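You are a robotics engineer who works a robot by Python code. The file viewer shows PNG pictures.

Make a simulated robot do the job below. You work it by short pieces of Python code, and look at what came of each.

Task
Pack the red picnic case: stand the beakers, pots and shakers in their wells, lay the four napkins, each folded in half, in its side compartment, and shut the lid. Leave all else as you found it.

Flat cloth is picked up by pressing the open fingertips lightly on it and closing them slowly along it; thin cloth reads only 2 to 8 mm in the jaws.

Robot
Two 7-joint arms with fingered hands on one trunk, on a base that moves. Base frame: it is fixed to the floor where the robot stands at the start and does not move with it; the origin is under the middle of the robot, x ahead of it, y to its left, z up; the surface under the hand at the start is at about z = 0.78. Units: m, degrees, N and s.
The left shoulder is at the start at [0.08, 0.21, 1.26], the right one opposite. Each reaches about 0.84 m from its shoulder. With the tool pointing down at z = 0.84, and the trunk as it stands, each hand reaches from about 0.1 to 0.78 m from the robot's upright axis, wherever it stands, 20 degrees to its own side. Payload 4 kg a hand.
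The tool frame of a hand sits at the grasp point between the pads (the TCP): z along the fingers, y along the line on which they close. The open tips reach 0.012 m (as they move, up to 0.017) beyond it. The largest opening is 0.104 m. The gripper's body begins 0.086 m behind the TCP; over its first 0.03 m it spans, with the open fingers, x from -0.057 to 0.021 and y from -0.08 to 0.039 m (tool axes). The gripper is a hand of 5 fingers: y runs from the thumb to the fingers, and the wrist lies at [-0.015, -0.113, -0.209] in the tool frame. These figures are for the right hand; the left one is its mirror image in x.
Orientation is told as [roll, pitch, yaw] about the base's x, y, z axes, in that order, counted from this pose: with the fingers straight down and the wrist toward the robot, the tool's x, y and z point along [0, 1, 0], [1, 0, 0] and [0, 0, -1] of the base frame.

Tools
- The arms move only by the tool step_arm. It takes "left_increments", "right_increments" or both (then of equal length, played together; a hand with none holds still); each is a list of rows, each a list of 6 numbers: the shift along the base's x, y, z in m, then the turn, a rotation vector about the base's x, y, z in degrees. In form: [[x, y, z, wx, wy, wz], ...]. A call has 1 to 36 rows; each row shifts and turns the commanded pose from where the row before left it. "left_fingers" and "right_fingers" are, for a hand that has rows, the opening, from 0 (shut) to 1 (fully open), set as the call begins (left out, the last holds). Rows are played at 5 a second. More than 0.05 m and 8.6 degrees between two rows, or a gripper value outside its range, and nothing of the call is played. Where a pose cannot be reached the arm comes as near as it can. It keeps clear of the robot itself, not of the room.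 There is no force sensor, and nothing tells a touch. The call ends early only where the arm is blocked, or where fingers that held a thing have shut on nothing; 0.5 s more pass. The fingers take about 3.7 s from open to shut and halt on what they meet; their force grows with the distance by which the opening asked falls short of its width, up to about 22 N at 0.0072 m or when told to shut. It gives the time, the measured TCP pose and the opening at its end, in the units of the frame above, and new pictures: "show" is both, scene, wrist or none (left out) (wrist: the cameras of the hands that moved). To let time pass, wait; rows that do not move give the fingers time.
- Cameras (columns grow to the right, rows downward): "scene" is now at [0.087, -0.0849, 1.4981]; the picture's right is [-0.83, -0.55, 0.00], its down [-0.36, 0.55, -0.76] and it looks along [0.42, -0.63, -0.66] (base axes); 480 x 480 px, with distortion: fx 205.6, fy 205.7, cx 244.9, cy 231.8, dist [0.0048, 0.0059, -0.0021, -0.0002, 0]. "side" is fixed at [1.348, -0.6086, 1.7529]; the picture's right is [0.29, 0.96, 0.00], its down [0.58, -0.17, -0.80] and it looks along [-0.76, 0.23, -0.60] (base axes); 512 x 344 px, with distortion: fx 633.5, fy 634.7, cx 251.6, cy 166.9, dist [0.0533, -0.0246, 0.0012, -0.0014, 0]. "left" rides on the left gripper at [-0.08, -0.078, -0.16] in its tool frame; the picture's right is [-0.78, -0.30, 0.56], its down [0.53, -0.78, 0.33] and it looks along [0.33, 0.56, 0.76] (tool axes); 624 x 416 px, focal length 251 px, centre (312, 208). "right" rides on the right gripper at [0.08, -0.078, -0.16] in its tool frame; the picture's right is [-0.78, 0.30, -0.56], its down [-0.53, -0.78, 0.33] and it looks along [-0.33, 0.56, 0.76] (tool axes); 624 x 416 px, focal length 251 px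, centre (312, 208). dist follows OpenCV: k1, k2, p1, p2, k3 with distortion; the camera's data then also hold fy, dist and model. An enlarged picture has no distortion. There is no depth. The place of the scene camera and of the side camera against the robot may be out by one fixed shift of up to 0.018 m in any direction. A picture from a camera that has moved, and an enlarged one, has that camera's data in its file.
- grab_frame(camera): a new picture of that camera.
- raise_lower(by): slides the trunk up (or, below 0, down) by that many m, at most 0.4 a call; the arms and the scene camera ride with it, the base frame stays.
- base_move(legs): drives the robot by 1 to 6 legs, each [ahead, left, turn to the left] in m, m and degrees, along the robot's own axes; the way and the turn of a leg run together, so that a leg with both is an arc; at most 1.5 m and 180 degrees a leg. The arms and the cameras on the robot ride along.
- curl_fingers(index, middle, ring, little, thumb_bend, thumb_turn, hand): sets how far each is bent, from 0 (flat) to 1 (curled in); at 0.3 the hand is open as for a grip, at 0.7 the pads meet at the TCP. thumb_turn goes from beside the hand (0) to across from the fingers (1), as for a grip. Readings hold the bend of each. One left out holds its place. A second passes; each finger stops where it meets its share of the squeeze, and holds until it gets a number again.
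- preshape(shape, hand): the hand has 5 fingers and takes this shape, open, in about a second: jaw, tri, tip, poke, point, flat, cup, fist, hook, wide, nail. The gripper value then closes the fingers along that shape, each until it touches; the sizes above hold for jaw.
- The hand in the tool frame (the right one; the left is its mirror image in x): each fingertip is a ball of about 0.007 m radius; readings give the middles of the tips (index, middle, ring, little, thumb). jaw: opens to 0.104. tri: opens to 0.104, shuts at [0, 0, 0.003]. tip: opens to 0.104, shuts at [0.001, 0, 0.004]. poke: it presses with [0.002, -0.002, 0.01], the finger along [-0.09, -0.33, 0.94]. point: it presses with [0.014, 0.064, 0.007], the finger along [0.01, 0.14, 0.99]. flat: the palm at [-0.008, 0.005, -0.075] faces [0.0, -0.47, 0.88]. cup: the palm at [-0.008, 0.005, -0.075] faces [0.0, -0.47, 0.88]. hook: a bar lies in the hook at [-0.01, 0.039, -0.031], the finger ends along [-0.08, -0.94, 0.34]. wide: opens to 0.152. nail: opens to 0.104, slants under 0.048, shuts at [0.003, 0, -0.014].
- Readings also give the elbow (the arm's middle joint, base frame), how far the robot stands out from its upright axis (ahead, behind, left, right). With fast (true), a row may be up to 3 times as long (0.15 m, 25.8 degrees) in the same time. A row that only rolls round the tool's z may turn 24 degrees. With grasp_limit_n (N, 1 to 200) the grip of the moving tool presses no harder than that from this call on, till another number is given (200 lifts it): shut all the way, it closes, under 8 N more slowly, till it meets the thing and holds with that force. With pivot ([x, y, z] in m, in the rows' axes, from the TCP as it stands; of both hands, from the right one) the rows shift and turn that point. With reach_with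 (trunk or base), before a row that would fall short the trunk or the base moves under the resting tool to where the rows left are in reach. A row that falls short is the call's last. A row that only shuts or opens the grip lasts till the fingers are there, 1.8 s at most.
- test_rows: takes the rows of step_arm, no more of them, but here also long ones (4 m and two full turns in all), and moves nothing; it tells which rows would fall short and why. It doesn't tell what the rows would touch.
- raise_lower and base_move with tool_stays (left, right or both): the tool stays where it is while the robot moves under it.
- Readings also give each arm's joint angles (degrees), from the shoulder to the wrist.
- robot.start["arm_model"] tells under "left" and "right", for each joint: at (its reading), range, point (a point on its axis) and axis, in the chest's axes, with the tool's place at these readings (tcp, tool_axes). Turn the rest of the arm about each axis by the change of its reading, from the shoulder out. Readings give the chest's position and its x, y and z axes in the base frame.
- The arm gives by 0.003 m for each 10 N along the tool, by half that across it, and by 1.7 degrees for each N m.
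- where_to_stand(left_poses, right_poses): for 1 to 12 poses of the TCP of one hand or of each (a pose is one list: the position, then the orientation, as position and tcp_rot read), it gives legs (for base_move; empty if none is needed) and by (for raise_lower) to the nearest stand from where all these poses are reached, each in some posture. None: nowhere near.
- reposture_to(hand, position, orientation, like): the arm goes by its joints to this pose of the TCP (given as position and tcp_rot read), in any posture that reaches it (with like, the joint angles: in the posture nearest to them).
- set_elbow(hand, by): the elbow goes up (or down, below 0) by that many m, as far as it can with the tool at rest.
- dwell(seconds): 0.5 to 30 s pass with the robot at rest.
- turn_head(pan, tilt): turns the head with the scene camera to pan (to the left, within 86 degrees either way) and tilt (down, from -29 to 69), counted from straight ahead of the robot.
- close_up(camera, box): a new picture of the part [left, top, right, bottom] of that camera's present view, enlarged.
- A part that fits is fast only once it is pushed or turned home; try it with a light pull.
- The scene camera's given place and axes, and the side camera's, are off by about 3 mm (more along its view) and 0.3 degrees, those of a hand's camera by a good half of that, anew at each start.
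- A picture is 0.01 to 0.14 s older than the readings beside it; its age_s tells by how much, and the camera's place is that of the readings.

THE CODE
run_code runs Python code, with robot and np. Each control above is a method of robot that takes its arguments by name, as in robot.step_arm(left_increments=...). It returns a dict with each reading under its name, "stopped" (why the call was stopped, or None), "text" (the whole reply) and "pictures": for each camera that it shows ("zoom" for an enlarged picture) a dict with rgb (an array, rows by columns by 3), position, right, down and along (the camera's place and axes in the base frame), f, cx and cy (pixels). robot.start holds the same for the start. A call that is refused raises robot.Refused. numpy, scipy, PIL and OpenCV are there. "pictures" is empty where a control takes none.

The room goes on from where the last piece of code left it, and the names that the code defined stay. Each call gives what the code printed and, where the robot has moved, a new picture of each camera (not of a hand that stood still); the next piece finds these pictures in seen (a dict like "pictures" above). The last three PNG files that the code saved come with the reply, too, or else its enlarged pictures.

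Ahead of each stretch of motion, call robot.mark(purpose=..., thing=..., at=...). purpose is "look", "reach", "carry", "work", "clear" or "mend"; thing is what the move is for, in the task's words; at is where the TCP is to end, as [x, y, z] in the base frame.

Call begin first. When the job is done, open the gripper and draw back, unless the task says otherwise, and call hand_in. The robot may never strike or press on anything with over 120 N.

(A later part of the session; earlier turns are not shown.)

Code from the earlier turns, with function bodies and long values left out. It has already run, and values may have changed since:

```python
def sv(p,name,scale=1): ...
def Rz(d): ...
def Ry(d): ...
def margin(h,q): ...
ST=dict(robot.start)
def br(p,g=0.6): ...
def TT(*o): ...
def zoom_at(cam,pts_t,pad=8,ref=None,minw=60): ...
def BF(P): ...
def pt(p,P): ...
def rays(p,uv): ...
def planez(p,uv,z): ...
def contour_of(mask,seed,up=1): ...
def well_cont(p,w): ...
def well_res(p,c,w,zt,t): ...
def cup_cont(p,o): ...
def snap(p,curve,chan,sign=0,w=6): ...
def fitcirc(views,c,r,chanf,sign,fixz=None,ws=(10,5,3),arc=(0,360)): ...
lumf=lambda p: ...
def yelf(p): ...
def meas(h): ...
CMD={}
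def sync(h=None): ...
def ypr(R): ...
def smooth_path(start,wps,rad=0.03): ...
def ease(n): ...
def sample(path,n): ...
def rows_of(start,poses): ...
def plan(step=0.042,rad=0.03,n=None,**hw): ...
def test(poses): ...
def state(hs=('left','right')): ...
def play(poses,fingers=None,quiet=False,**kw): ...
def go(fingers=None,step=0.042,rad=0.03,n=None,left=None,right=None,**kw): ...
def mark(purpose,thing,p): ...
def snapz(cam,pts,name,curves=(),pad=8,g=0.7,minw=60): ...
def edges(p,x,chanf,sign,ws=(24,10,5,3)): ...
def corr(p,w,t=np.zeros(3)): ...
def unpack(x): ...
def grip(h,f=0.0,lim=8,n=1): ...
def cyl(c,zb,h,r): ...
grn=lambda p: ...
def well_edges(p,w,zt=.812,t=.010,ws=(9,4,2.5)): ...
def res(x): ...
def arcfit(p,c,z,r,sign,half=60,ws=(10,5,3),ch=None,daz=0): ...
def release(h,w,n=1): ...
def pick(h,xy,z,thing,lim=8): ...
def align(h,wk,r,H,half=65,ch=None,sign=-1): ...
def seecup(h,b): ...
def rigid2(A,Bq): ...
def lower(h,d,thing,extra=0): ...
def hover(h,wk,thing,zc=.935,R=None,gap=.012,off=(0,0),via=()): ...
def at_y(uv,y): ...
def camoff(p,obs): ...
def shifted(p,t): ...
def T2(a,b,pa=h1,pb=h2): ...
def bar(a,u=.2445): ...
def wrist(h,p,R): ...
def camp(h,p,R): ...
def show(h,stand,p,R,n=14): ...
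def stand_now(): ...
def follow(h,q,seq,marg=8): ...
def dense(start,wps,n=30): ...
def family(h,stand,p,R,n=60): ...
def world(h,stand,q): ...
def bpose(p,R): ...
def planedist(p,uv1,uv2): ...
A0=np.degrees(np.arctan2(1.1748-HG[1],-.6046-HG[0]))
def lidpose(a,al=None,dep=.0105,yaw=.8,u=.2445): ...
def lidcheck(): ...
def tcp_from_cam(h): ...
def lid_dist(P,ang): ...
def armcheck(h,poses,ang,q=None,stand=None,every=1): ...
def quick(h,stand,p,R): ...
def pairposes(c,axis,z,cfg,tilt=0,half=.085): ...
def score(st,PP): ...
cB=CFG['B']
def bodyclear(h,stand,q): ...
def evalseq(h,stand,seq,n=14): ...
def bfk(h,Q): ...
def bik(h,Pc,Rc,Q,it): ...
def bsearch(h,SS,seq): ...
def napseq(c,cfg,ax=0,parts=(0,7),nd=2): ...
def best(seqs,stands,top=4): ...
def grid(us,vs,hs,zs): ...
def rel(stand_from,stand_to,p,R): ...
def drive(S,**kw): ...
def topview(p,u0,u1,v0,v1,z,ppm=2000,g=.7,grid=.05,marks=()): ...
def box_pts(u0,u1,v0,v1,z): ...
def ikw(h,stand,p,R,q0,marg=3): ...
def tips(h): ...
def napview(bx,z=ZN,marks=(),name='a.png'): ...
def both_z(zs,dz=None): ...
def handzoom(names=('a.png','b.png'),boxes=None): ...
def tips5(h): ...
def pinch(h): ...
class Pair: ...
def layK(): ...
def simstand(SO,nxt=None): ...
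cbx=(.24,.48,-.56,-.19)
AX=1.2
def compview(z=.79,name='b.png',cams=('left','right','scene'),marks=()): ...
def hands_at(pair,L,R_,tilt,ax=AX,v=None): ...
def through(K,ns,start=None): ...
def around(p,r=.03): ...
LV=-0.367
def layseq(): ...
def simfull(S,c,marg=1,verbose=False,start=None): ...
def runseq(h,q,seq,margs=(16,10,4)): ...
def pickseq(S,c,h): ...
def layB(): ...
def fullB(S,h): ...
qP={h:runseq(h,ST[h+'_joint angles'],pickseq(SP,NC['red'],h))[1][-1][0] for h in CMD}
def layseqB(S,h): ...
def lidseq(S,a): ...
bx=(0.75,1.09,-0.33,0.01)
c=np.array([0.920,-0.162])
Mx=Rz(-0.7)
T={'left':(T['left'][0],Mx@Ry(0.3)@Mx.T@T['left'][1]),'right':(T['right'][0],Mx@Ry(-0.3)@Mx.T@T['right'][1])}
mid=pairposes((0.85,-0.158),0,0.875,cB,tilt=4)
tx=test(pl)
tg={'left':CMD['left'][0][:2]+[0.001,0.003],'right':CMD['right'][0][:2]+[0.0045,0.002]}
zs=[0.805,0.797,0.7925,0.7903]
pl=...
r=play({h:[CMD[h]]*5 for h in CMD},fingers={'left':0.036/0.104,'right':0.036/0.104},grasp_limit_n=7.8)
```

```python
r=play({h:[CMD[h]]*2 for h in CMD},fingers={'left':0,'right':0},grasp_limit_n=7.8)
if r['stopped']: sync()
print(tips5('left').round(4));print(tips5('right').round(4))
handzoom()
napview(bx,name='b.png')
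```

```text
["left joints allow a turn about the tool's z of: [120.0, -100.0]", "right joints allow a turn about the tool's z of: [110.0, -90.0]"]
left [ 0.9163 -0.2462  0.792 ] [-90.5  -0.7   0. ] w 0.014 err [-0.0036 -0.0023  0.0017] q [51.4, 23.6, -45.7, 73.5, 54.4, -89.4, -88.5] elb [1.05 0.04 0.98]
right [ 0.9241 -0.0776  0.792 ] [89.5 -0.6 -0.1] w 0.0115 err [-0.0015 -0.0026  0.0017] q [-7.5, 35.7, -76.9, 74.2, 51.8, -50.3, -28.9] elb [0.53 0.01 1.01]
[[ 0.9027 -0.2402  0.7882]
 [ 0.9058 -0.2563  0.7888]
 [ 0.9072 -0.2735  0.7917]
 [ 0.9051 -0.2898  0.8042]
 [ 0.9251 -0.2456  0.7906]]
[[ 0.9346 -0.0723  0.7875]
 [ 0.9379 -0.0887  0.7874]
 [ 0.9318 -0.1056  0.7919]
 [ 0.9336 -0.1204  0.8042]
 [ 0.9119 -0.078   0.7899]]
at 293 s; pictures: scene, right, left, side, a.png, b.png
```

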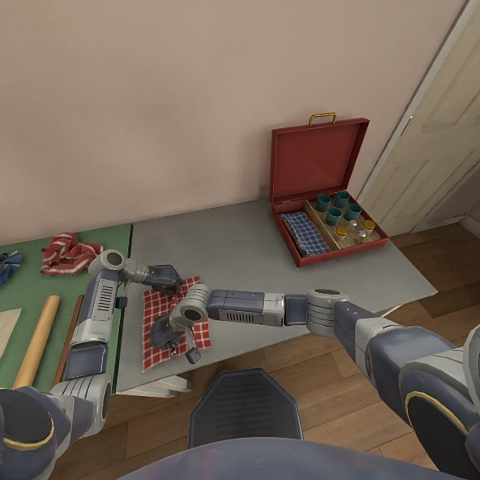

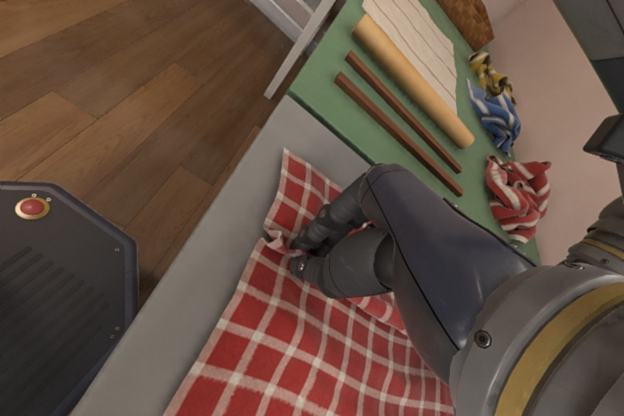

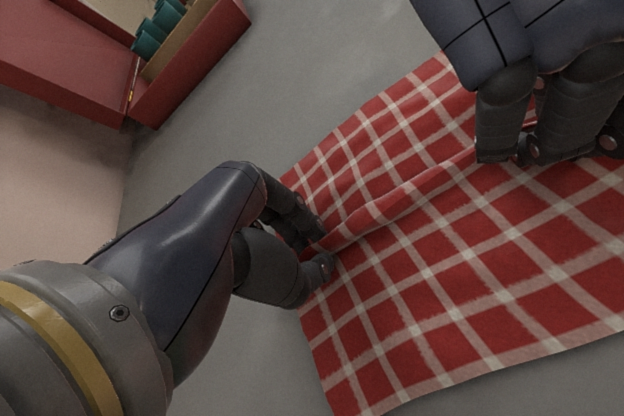

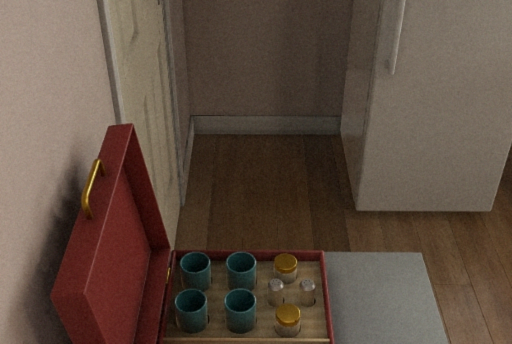

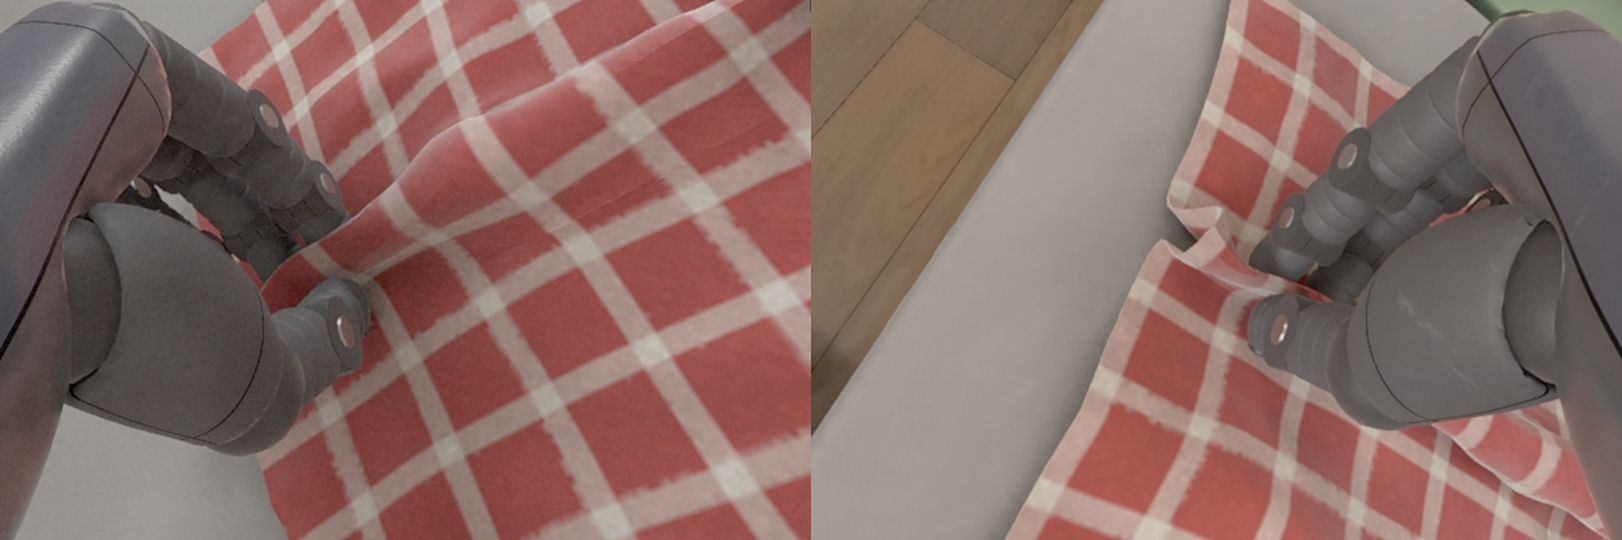

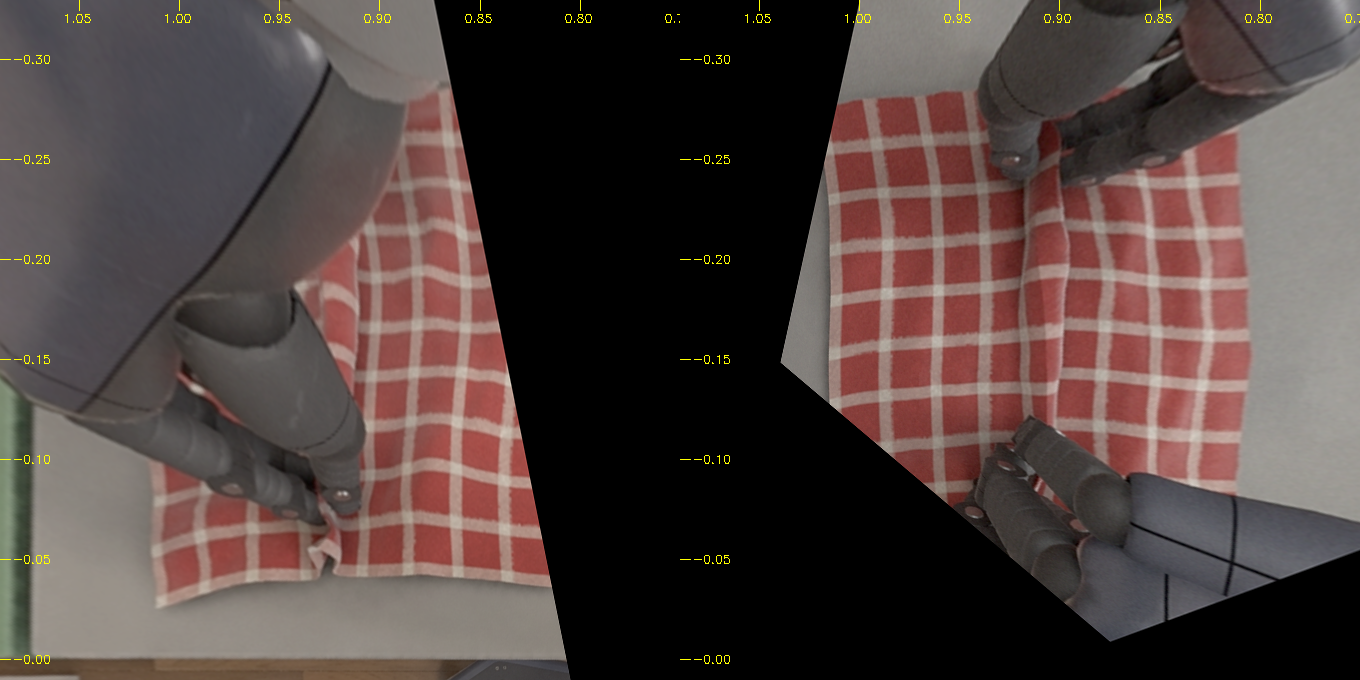

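```python
mark('carry','red napkin',(0.335,-0.283,0.85))
r=play({h:[CMD[h]] for h in CMD},fingers={'left':0,'right':0},grasp_limit_n=14,quiet=True)
if r['stopped']: sync()
r=play(both_z([0.794,0.800,0.808,0.818,0.830,0.845]))
if r['stopped']: sync()
print(ST['right_fingertips'],ST['left_fingertips'])
handzoom()
sn=stand_now()
def lidseq(S,a,al=32):
    p,R=lidpose(A0,32);seq=[(S,*x) for x in dense(a,[(p-R[:,2]*.06,R)],10)]
    return seq+[(S,*lidpose(x,np.interp(x,[4,A0],[al,32]))) for x in (A0,90,75,60,45,30,18,10,3.7)]
SP=sn
for S in grid([.40,.44,.48,.52,.56],[.10,.13,.16],[-22,-27,-32],[1.26]):
    sc=[]
    for h in CMD:
        m,o=runseq(h,qP[h],layseqB(S,h),margs=(16,8));sc.append(m)
    if min(sc)>0:
        m,o2=runseq('right',o[-1][0],lidseq(S,layB()[-1]['right']),margs=(16,10,4));print(S,sc,m,round(min(bodyclear('right',S,x[0]) for x in o+o2),3),o2[10][0].round(),o2[-1][0].round())
```

```text
["left joints allow a turn about the tool's z of: [120.0, -100.0]", "right joints allow a turn about the tool's z of: [110.0, -90.0]"]
["left joints allow a turn about the tool's z of: [130.0, -110.0]", "right joints allow a turn about the tool's z of: [110.0, -100.0]"]
left [ 0.9189 -0.2461  0.8439] [-90.5  -0.4  -0.2] w 0.0 err [-0.0011 -0.0021 -0.0011] q [51.4, 25.7, -44.2, 81.5, 55.4, -96.4, -81.7] elb [1.06 0.03 0.98]
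right [ 0.9232 -0.0779  0.8441] [89.5 -0.2 -0. ] w 0.0 err [-0.0023 -0.0029 -0.0009] q [-6.7, 38.8, -75.0, 82.1, 51.0, -58.1, -23.3] elb [0.52 0.   1.02]
[[0.0031, 0.0058, 0.0051], [-0.0107, 0.0049, 0.0051], [-0.0276, 0.0002, 0.0009], [-0.0431, 0.0013, -0.0114], [-0.002, -0.0073, 0.0039]] [[-0.0059, 0.0064, 0.0056], [0.0109, 0.0021, 0.003], [0.0285, -0.0003, 0.0001], [0.0432, 0.0019, -0.0118], [-0.0005, -0.006, 0.0023]]
(0.4, 0.1, -22, 1.26) [16, 16] 10 0.022 [ -8.  72. -45.  56.  16. -50.  30.] [ -7. -40. -15. 110.  17.  -3. -27.]
(0.4, 0.1, -27, 1.26) [16, 16] 16 0.028 [-15.  75. -46.  49.  18. -46.  29.] [ -8. -36. -17. 109.  19.  -6. -30.]
(0.4, 0.1, -32, 1.26) [16, 16] -29 0.095 [-22.  78. -47.  40.  21. -41.  28.] [  47.   44. -143.  108.  -50.  -61.   99.]
(0.4, 0.13, -22, 1.26) [16, 16] 16 0.035 [-12.  77. -45.  44.  19. -44.  28.] [ -0. -34. -19. 108.  17.  -7. -29.]
(0.4, 0.13, -27, 1.26) [16, 16] -11 0.099 [-19.  80. -47.  35.  22. -39.  26.] [  46.   47. -143.  107.  -47.  -63.  103.]
(0.4, 0.13, -32, 1.26) [16, 16] 4 0.101 [-28.  84. -48.  24.  28. -33.  23.] [  57.   39. -143.  105.  -53.  -50.   95.]
(0.4, 0.16, -22, 1.26) [16, 16] -3 0.107 [-16.  82. -46.  29.  24. -36.  25.] [  52.   46. -143.  105.  -49.  -61.  104.]
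(0.4, 0.16, -27, 1.26) [16, 16] 4 0.112 [-26.  87. -48.  14.  31. -29.  19.] [  72.   32. -143.  103.  -53.  -42.   86.]
(0.4, 0.16, -32, 1.26) [16, 16] -11 0.125 [-34.  90. -50.   6.  37. -24.  14.] [  75.   26. -141.  101.  -50.  -34.   76.]
(0.44, 0.1, -22, 1.26) [16, 16] 10 0.021 [ -3.  72. -46.  57.  21. -48.  26.] [ -6. -39.  -6. 111.  66. -11. -74.]
(0.44, 0.1, -27, 1.26) [16, 16] 10 0.03 [-10.  75. -47.  49.  24. -44.  25.] [ -2. -36. -11. 110.  60. -15. -71.]
(0.44, 0.1, -32, 1.26) [16, 16] -36 0.106 [-17.  78. -48.  41.  27. -40.  23.] [  66.   44. -143.  109.  -53.  -42.   93.]
(0.44, 0.13, -22, 1.26) [16, 16] 16 0.043 [ -7.  76. -46.  45.  24. -42.  24.] [  5. -34. -13. 109.  55. -16. -67.]
(0.44, 0.13, -27, 1.26) [16, 16] -23 0.109 [-15.  80. -47.  36.  28. -38.  21.] [  70.   43. -143.  107.  -53.  -43.   94.]
(0.44, 0.13, -32, 1.26) [16, 16] 4 0.111 [-23.  84. -49.  25.  34. -33.  17.] [  58.   46. -143.  105.  -54.  -46.  101.]
(0.44, 0.16, -22, 1.26) [16, 16] -7 0.116 [-12.  82. -47.  30.  30. -35.  19.] [  67.   47. -143.  106.  -51.  -48.  100.]
(0.44, 0.16, -27, 1.26) [16, 16] 4 0.122 [-22.  87. -48.  16.  37. -29.  12.] [  81.   35. -143.  104.  -52.  -33.   84.]
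(0.44, 0.16, -32, 1.26) [16, 16] -9 0.133 [-30.  90. -50.   6.  45. -24.   5.] [  89.   26. -143.  102.  -43.  -24.   64.]
(0.48, 0.1, -22, 1.26) [16, 16] 10 0.033 [  2.  72. -47.  56.  27. -46.  21.] [ 39. -40. -14. 111.  69. -45. -95.]
(0.48, 0.1, -27, 1.26) [16, 16] 16 0.045 [ -6.  75. -48.  49.  30. -42.  20.] [ 35. -37. -18. 109.  65. -43. -92.]
(0.48, 0.1, -32, 1.26) [16, 16] -30 0.117 [-13.  79. -49.  41.  34. -38.  17.] [ 103.   36. -143.  107.    3.  -12.   21.]
(0.48, 0.13, -22, 1.26) [16, 16] 16 0.055 [ -3.  77. -47.  44.  31. -41.  18.] [ 39. -35. -20. 108.  63. -41. -89.]
(0.48, 0.13, -27, 1.26) [16, 16] -22 0.122 [-10.  80. -48.  35.  35. -36.  15.] [ 103.   36. -143.  106.  -21.  -14.   46.]
(0.48, 0.13, -32, 1.26) [16, 16] -15 0.127 [-19.  84. -50.  24.  42. -31.   9.] [ 103.   30. -143.  104.   -6.  -13.   27.]
(0.48, 0.16, -22, 1.26) [16, 16] -12 0.127 [ -8.  82. -48.  29.  37. -34.  12.] [ 103.   36. -143.  105.  -37.  -17.   64.]
(0.48, 0.16, -27, 1.26) [16, 16] -5 0.138 [-18.  87. -49.  15.  46. -28.   4.] [ 103.   30. -143.  103.  -28.  -15.   50.]
(0.48, 0.16, -32, 1.26) [16, 16] -10 0.148 [-26.  90. -50.   6.  54. -24.  -4.] [ 100.   26. -142.  101.  -20.  -15.   39.]
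(0.52, 0.1, -22, 1.26) [16, 16] 16 0.05 [  6.  73. -47.  55.  34. -44.  16.] [ 65. -37. -19. 109.  62. -64. -98.]
(0.52, 0.1, -27, 1.26) [16, 16] -19 0.144 [ -2.  76. -49.  47.  37. -40.  14.] [ 103.   46. -143.  107.  -43.   -9.   75.]
(0.52, 0.1, -32, 1.26) [16, 16] -8 0.132 [ -9.  80. -50.  39.  41. -36.  10.] [ 103.   40. -143.  105.  -24.   -7.   50.]
(0.52, 0.13, -22, 1.26) [16, 16] -13 0.15 [  1.  78. -48.  43.  38. -39.  12.] [ 103.   46. -143.  106.  -54.  -14.   88.]
(0.52, 0.13, -27, 1.26) [16, 16] -2 0.136 [ -7.  81. -49.  33.  43. -34.   8.] [ 103.   40. -143.  105.  -46.  -11.   74.]
(0.52, 0.13, -32, 1.26) [16, 16] 4 0.151 [-16.  85. -50.  21.  51. -30.  -0.] [ 103.   34. -141.  103.   -9.   -9.   32.]
(0.52, 0.16, -22, 1.26) [8, 16] 4 0.142 [ -5.  83. -49.  27.  45. -32.   4.] [ 103.   40. -141.  104.  -49.  -14.   79.]
(0.52, 0.16, -27, 1.26) [16, 16] 10 0.162 [-15.  88. -48.  12.  56. -27.  -7.] [  97.   36. -137.  102.  -34.  -12.   62.]
(0.52, 0.16, -32, 1.26) [16, 16] -14 0.168 [-23.  90. -50.   6.  62. -24. -13.] [  96.   29. -133.   99.    1.  -11.   21.]
(0.56, 0.1, -22, 1.26) [16, 16] 16 0.07 [ 10.  75. -48.  52.  41. -41.   9.] [ 81. -32. -26. 106.  58. -75. -98.]
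(0.56, 0.1, -27, 1.26) [16, 16] 4 0.169 [  2.  78. -50.  44.  45. -38.   7.] [ 103.   50. -143.  105.  -84.   -9.  118.]
(0.56, 0.1, -32, 1.26) [16, 16] 4 0.153 [ -6.  81. -51.  35.  50. -34.   2.] [ 103.   42. -139.  103.    2.   -2.   27.]
(0.56, 0.13, -22, 1.26) [8, 16] 16 0.083 [  5.  79. -49.  40.  46. -37.   4.] [ 81. -31. -33. 104.  56. -69. -95.]
(0.56, 0.13, -27, 1.26) [16, 16] 4 0.157 [ -4.  83. -50.  30.  52. -33.  -1.] [ 103.   42. -137.  102.  -35.   -5.   66.]
(0.56, 0.13, -32, 1.26) [16, 16] 10 0.178 [-15.  87. -50.  16.  62. -29. -13.] [  97.   38. -133.  100.   15.   -5.   14.]
(0.56, 0.16, -27, 1.26) [8, 16] -2 0.184 [-14.  90. -47.   6.  67. -27. -21.] [ 102.   35. -131.   99.   28.   -7.   -2.]
(0.56, 0.16, -32, 1.26) [16, 8] -19 0.194 [-19.  90. -51.   6.  70. -24. -21.] [  90.   34. -126.   97.   19.   -8.    9.]
at 296 s; pictures: scene, right, left, side, a.png
```

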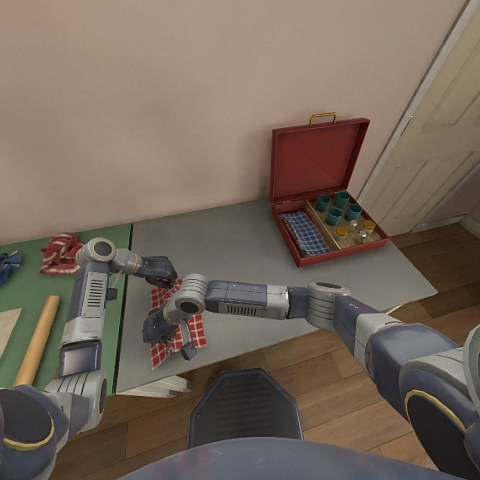

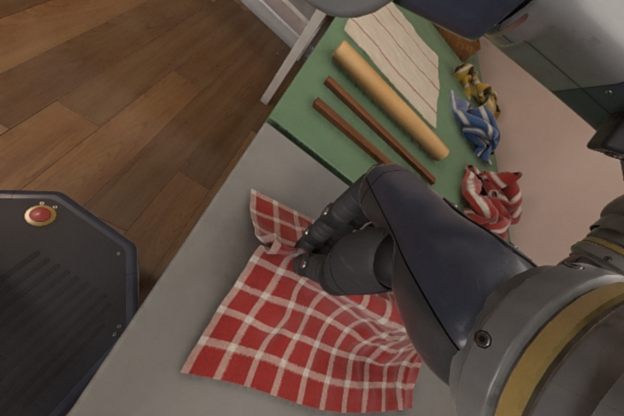

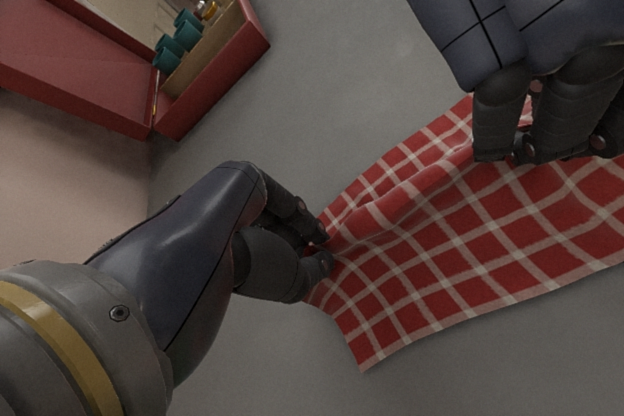

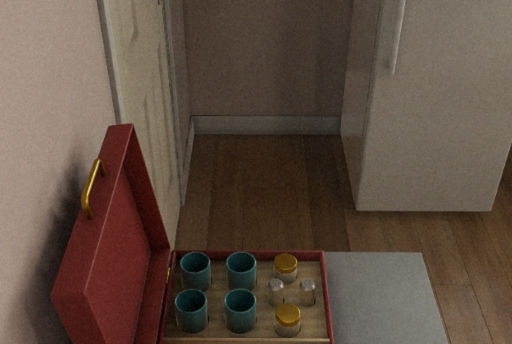

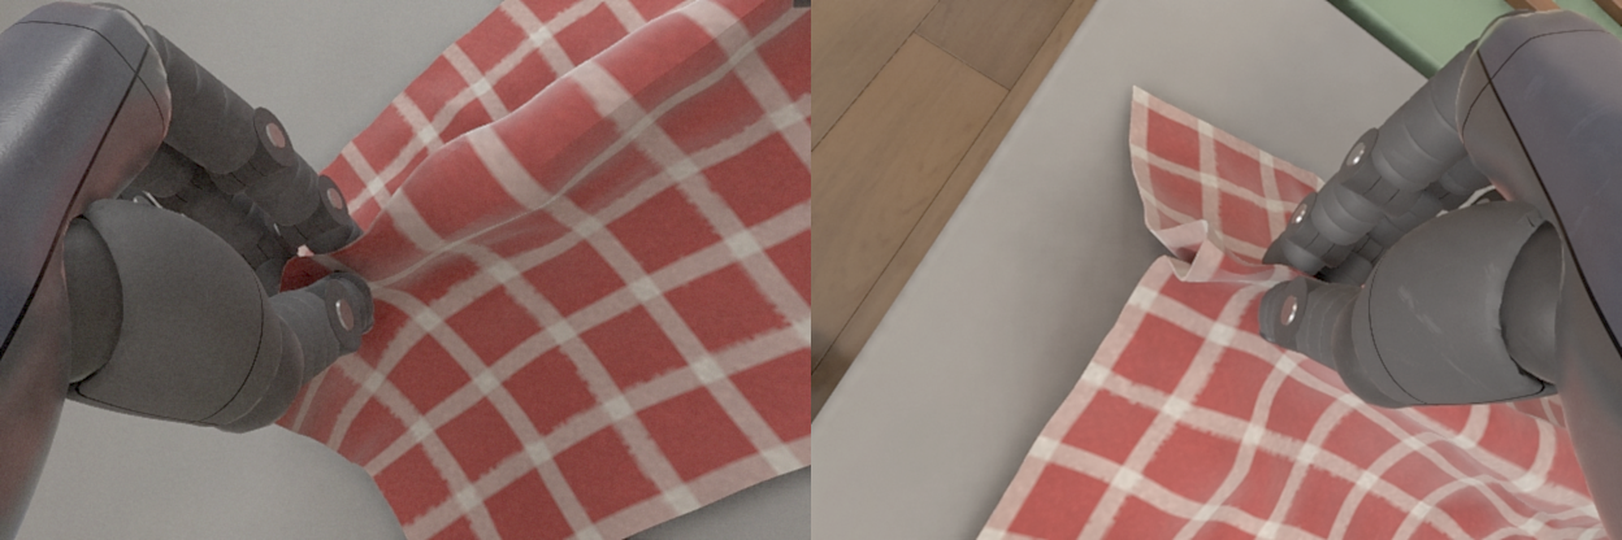

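```python
def swivels(h,S,p,R,n=24):
    out=[]
    for q in family(h,S,p,R,n=n):
        out.append((round(margin(h,q)),round(bodyclear(h,S,q),3),q.round(),world(h,S,q)[2][3].round(2)))
    return out
for S in [(0.40,0.13,-32,1.26),(0.52,0.14,-28,1.26)]:
    for al in (20,32):
        print(S,al)
        for x in swivels('right',S,*lidpose(3.7,al)): print('  ',x)
```

```text
(0.4, 0.13, -32, 1.26) 20
   (38, np.float64(0.095), array([ 20., -28., -41., 109.,   4., -33., -27.]), array([0.3 , 0.28, 1.  ]))
   (31, np.float64(0.077), array([ 34., -35., -46., 109.,  12., -34., -45.]), array([0.34, 0.26, 1.02]))
   (6, np.float64(0.155), array([  15.,   69., -141.,  109.,  -18.,  -69.,  119.]), array([-0.03, -0.01,  1.17]))
   (14, np.float64(0.154), array([  39.,   49., -133.,  109.,  -26.,  -58.,   90.]), array([-0.05,  0.11,  1.08]))
   (38, np.float64(0.104), array([ -7., -21., -26., 109.,  -7., -33.,  -2.]), array([0.23, 0.29, 0.99]))
   (3, np.float64(0.126), array([  83.,   24., -144.,  109.,  -24.,  -43.,   48.]), array([0.06, 0.24, 0.99]))
   (13, np.float64(0.141), array([  60.,   34., -134.,  109.,  -27.,  -49.,   67.]), array([0.  , 0.19, 1.02]))
   (12, np.float64(0.007), array([ 59., -54., -46., 109.,  24., -43., -84.]), array([0.43, 0.18, 1.09]))
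(0.4, 0.13, -32, 1.26) 32
   (42, np.float64(0.125), array([-39., -23.,  -4., 105., -39., -16.,  40.]), array([0.16, 0.31, 0.99]))
   (21, np.float64(0.041), array([ 43., -45., -38., 105.,  56., -34., -97.]), array([0.4 , 0.24, 1.06]))
   (37, np.float64(0.107), array([  4., -29., -28., 105.,  27., -13., -43.]), array([0.27, 0.31, 1.01]))
   (35, np.float64(0.092), array([ 12., -31., -31., 105.,  40., -16., -60.]), array([0.29, 0.3 , 1.01]))
   (3, np.float64(0.151), array([  62.,   37., -144.,  105.,  -54.,  -47.,   92.]), array([-0.01,  0.2 ,  1.03]))
   (9, np.float64(0.0), array([  65.,  -57.,  -35.,  105.,   53.,  -51., -115.]), array([0.44, 0.16, 1.11]))
   (39, np.float64(0.116), array([ -7., -27., -23., 105.,   8., -12., -19.]), array([0.24, 0.31, 1.  ]))
(0.52, 0.14, -28, 1.26) 20
   (39, np.float64(0.118), array([ 10., -17., -11., 108.,  32., -44., -43.]), array([0.36, 0.25, 0.98]))
   (3, np.float64(0.167), array([ 104.,   30., -134.,  108.,   15.,  -30.,    8.]), array([0.19, 0.29, 1.01]))
   (13, np.float64(0.201), array([  68.,   57., -134.,  108.,  -22.,  -33.,   80.]), array([0.04, 0.21, 1.11]))
   (39, np.float64(0.144), array([-43., -19.,  28., 108.,  27., -36., -22.]), array([0.28, 0.28, 0.98]))
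   (39, np.float64(0.109), array([ 33., -19., -27., 108.,  33., -48., -52.]), array([0.4 , 0.23, 0.98]))
   (16, np.float64(0.194), array([  78.,   48., -131.,  108.,  -12.,  -29.,   58.]), array([0.08, 0.25, 1.07]))
   (9, np.float64(0.064), array([-98.,  39., 131., 108.,  29., -63., -83.]), array([0.49, 0.11, 1.04]))
   (39, np.float64(0.129), array([-16., -16.,   9., 108.,  31., -40., -34.]), array([0.32, 0.27, 0.98]))
   (16, np.float64(0.181), array([  90.,   39., -131.,  108.,    2.,  -28.,   32.]), array([0.13, 0.27, 1.03]))
(0.52, 0.14, -28, 1.26) 32
   (44, np.float64(0.111), array([ 22., -22., -14., 103.,  61., -38., -75.]), array([0.4 , 0.26, 0.99]))
   (6, np.float64(0.203), array([  74.,   53., -141.,  104.,  -61.,  -31.,  110.]), array([0.06, 0.23, 1.09]))
   (36, np.float64(0.091), array([ 59., -30., -34., 103.,  56., -53., -89.]), array([0.46, 0.19, 1.01]))
   (6, np.float64(0.184), array([ 101.,   38., -141.,  104.,  -37.,  -11.,   64.]), array([0.16, 0.3 , 1.03]))
   (40, np.float64(0.162), array([-48., -26.,  28., 103.,  49., -14., -39.]), array([0.26, 0.31, 1.  ]))
   (44, np.float64(0.133), array([ -7., -21.,   4., 103.,  61., -28., -66.]), array([0.35, 0.29, 0.99]))
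   (41, np.float64(0.103), array([ 42., -25., -26., 103.,  59., -45., -82.]), array([0.43, 0.23, 1.  ]))
at 296 s; pictures: none, as the robot has not moved
```

```python
SL=(0.51,0.13,-27,1.26)
PR=Pair();c0=PR.cur[0]
c1,M=rel(sn,SL,(0.535,LV,0.975),Rz(AX));ax1=np.degrees(np.arctan2(M[1,0],M[0,0]));print(c1,ax1)
PR.go([((c0[0],c0[1]-0.005,0.925),PR.cur[1],0),(c1,ax1,0)],step=.025,rad=.04)
drive(SL)
PR.rebase()
zs_=zoom_at('scene',box_pts(.49,.58,-.32,-.21,.84)+box_pts(.49,.58,-.32,-.21,.96))
zr_=robot.close_up(camera='right',box=[195,205,315,285])['pictures']['zoom']
zl_=robot.close_up(camera='left',box=[294,230,444,330])['pictures']['zoom']
sv(br(zs_),'a.png',1.5);sv(br(zr_),'b.png',1.5);sv(br(zl_),'c.png',1.5)
```

```text
pair [ 0.9231 -0.1595  0.845 ] -0.8 0.169
[ 0.9432 -0.2458  0.975 ] 17.999999999999996
["left joints allow a turn about the tool's z of: [120.0, -110.0]", "right joints allow a turn about the tool's z of: [200.0, -70.0]"]
left [ 0.966  -0.3289  0.9741] [-71.8  -0.3  -0.2] w 0.0 err [-0.0015 -0.0021 -0.0009] q [46.9, 45.2, -34.8, 79.5, 62.1, -99.6, -58.4] elb [ 1.1  -0.04  1.03]
right [ 0.9163 -0.1682  0.9745] [108.3  -0.5   0.2] w 0.0 err [-0.0019 -0.0032 -0.0005] q [-14.1, 62.3, -60.7, 66.1, 80.6, -77.3, -49.9] elb [ 0.55 -0.08  1.11]
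stand [  0.508   0.129 -27.      1.258] []
left [ 0.5289 -0.4535  0.9738] [-88.9  -0.2  -0.2] w 0.0 err [0. 0. 0.] q [47.0, 45.2, -34.9, 79.5, 62.1, -99.6, -58.5] elb [ 0.74 -0.22  1.03]
right [ 0.5284 -0.2853  0.9742] [91.2 -0.5  0.2] w 0.0 err [0. 0. 0.] q [-14.1, 62.2, -60.8, 66.1, 80.5, -77.2, -49.8] elb [ 0.21 -0.09  1.11]
pair now [ 0.529  -0.3694  0.974 ] 1.0 -0.1
at 302 s; pictures: scene, right, left, side, a.png, b.png, c.png
```

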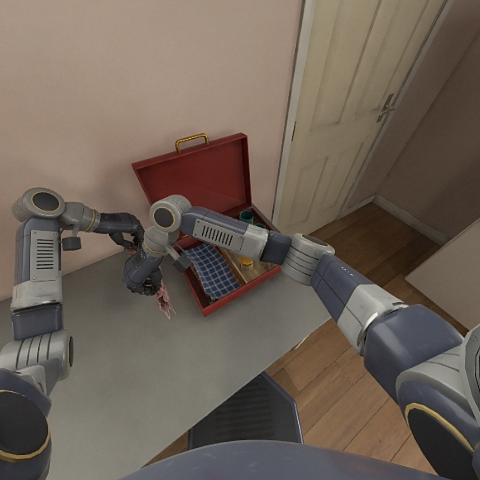

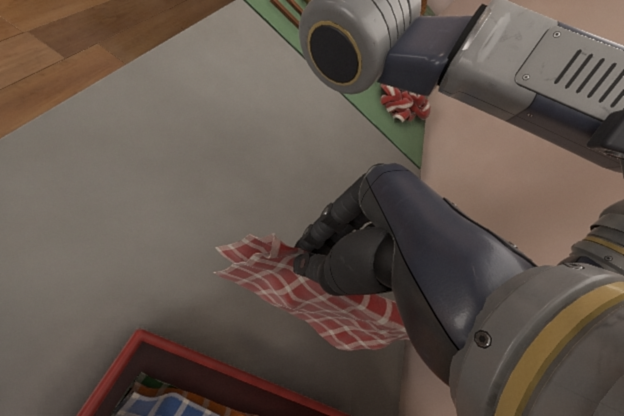

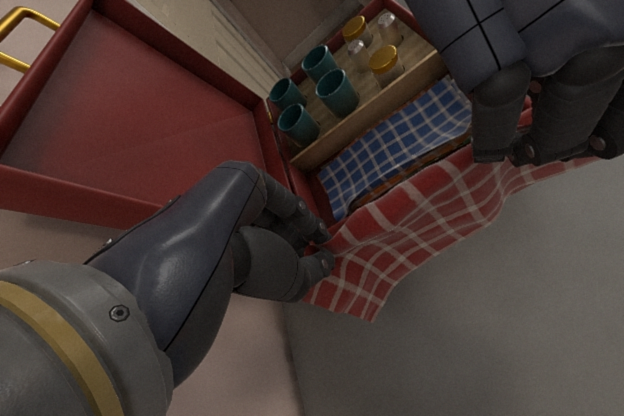

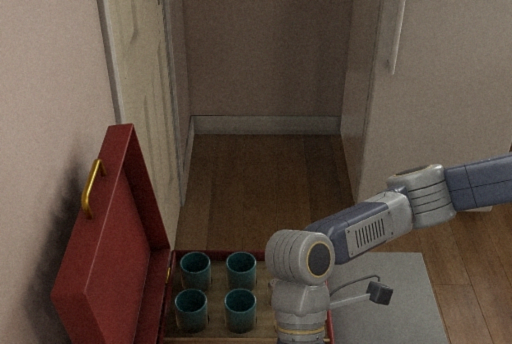

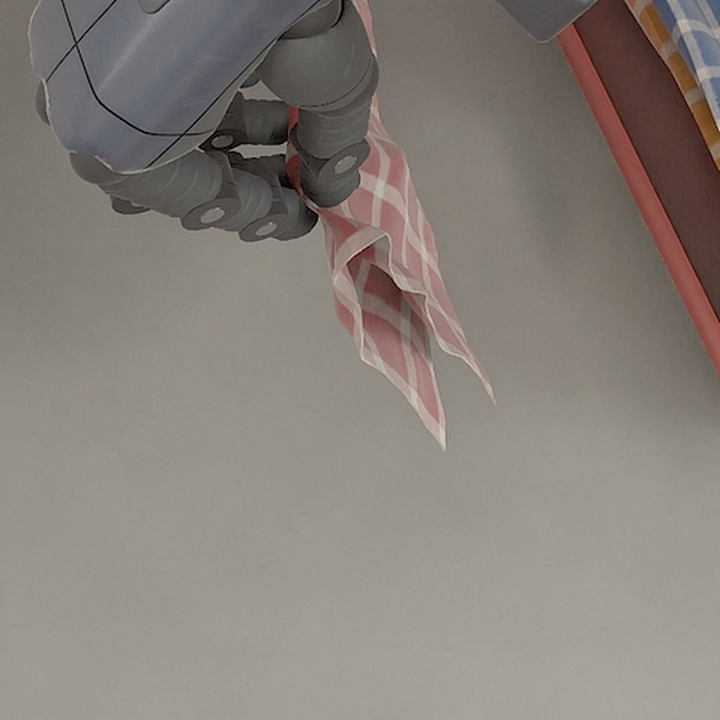

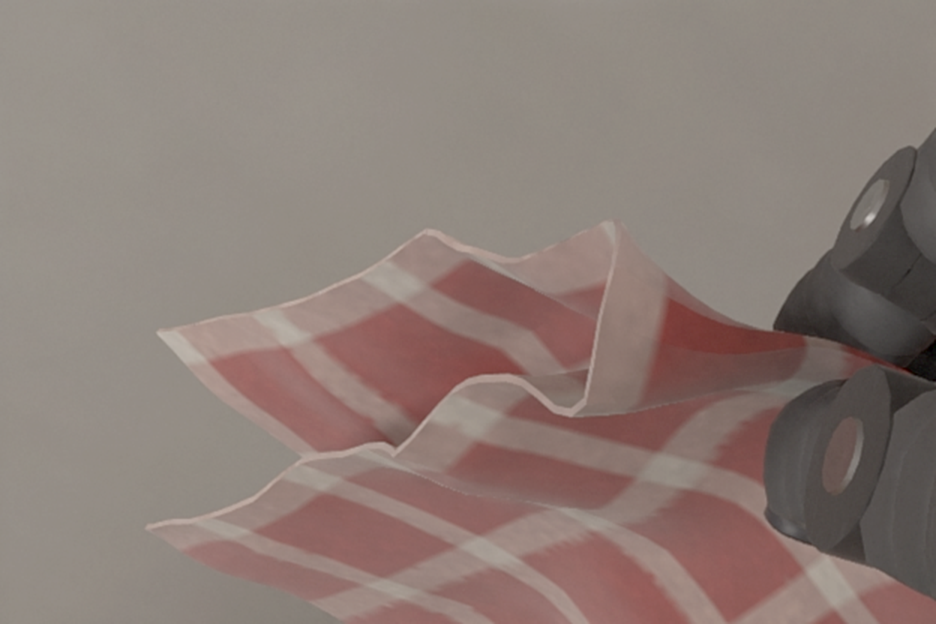

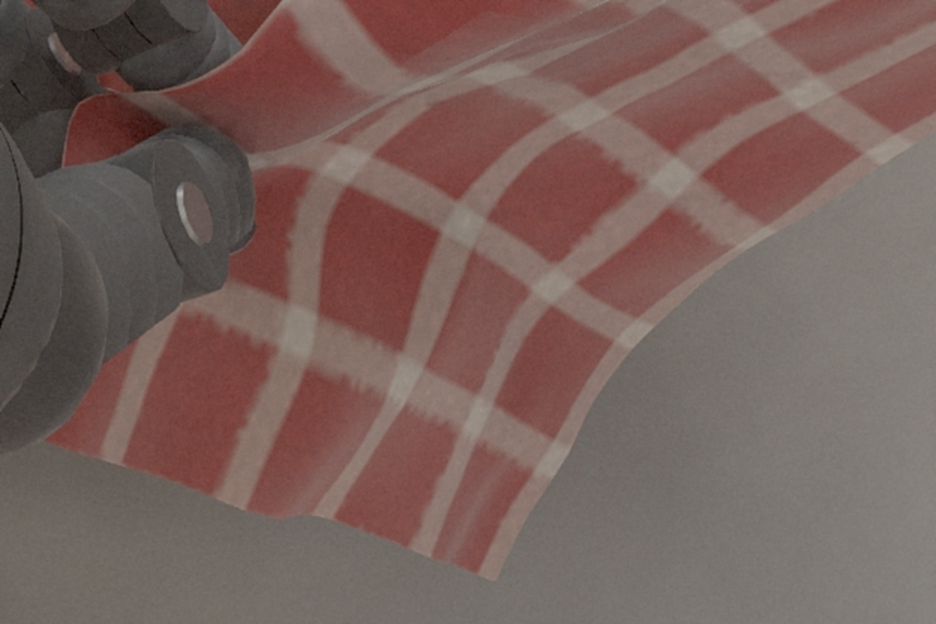

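```python
for a,b in [((445,449),(159,331)),((495,403),(147,527))]:
    print(TT((zs_,a[0]/1.5,a[1]/1.5),(zr_,b[0]/1.5,b[1]/1.5)))
pts=box_pts(.26,.44,-.53,-.21,.79)+box_pts(.26,.44,-.53,-.21,.84)
zc=zoom_at('scene',pts);zcl=zoom_at('left',pts);zcr=zoom_at('right',pts)
sv(np.vstack([np.hstack([topview(p,*cbx,z,ppm=1500) for p in (zcl,zcr,zc)]) for z in (.80,.825)]),'a.png')
sv(br(zcl),'b.png',1.6)
```

```text
(array([ 0.5276, -0.2343,  0.8857]), [0.0001, 0.0001])
(array([ 0.511 , -0.2478,  0.8672]), [0.0002, 0.0002])
at 302 s; pictures: a.png, b.png
```

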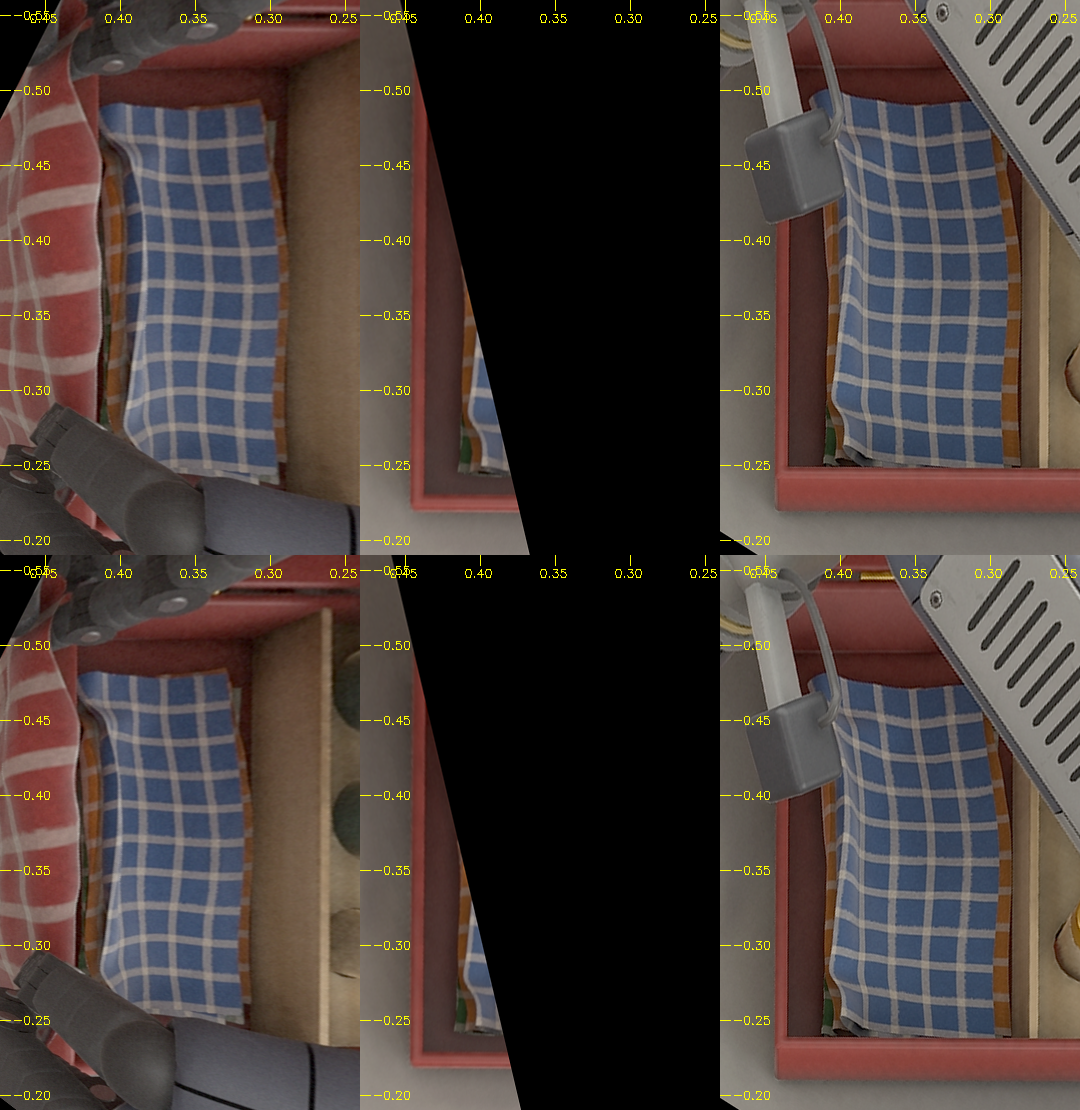

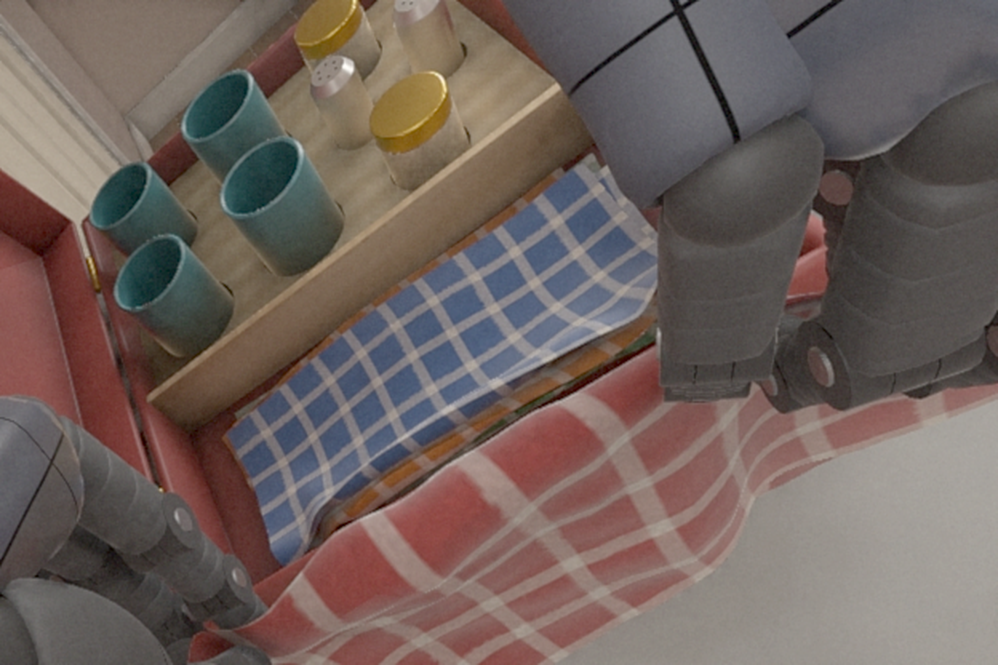

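```python
LV=-0.368
PR.go([((0.425,LV,0.966),AX,-4),((0.407,LV,0.945),AX,-7),((0.405,LV,0.932),AX,-8)],step=.02,rad=.03)
compview(z=.825)
zl_=robot.close_up(camera='left',box=[300,160,624,376])['pictures']['zoom']
zr_=robot.close_up(camera='right',box=[150,190,450,390])['pictures']['zoom']
sv(np.vstack([br(zl_,.6),br(zr_,.6)]),'a.png',1.4)
```

```text
["left joints allow a turn about the tool's z of: [70.0, -110.0]", "right joints allow a turn about the tool's z of: [150.0, -110.0]"]
left [ 0.4044 -0.4525  0.9315] [-88.5   7.8   0.2] w 0.0 err [-0.0005  0.0001 -0.0002] q [27.8, 48.7, -40.4, 69.5, 52.4, -87.7, -46.7] elb [ 0.67 -0.25  1.05]
right [ 0.4038 -0.2834  0.932 ] [91.3 -8.   0.1] w 0.0 err [-0.0006  0.0001 -0.0002] q [5.4, 52.3, -59.0, 67.9, 85.4, -82.5, -70.2] elb [ 0.15 -0.03  1.07]
at 305 s; pictures: scene, right, left, side, b.png, a.png
```

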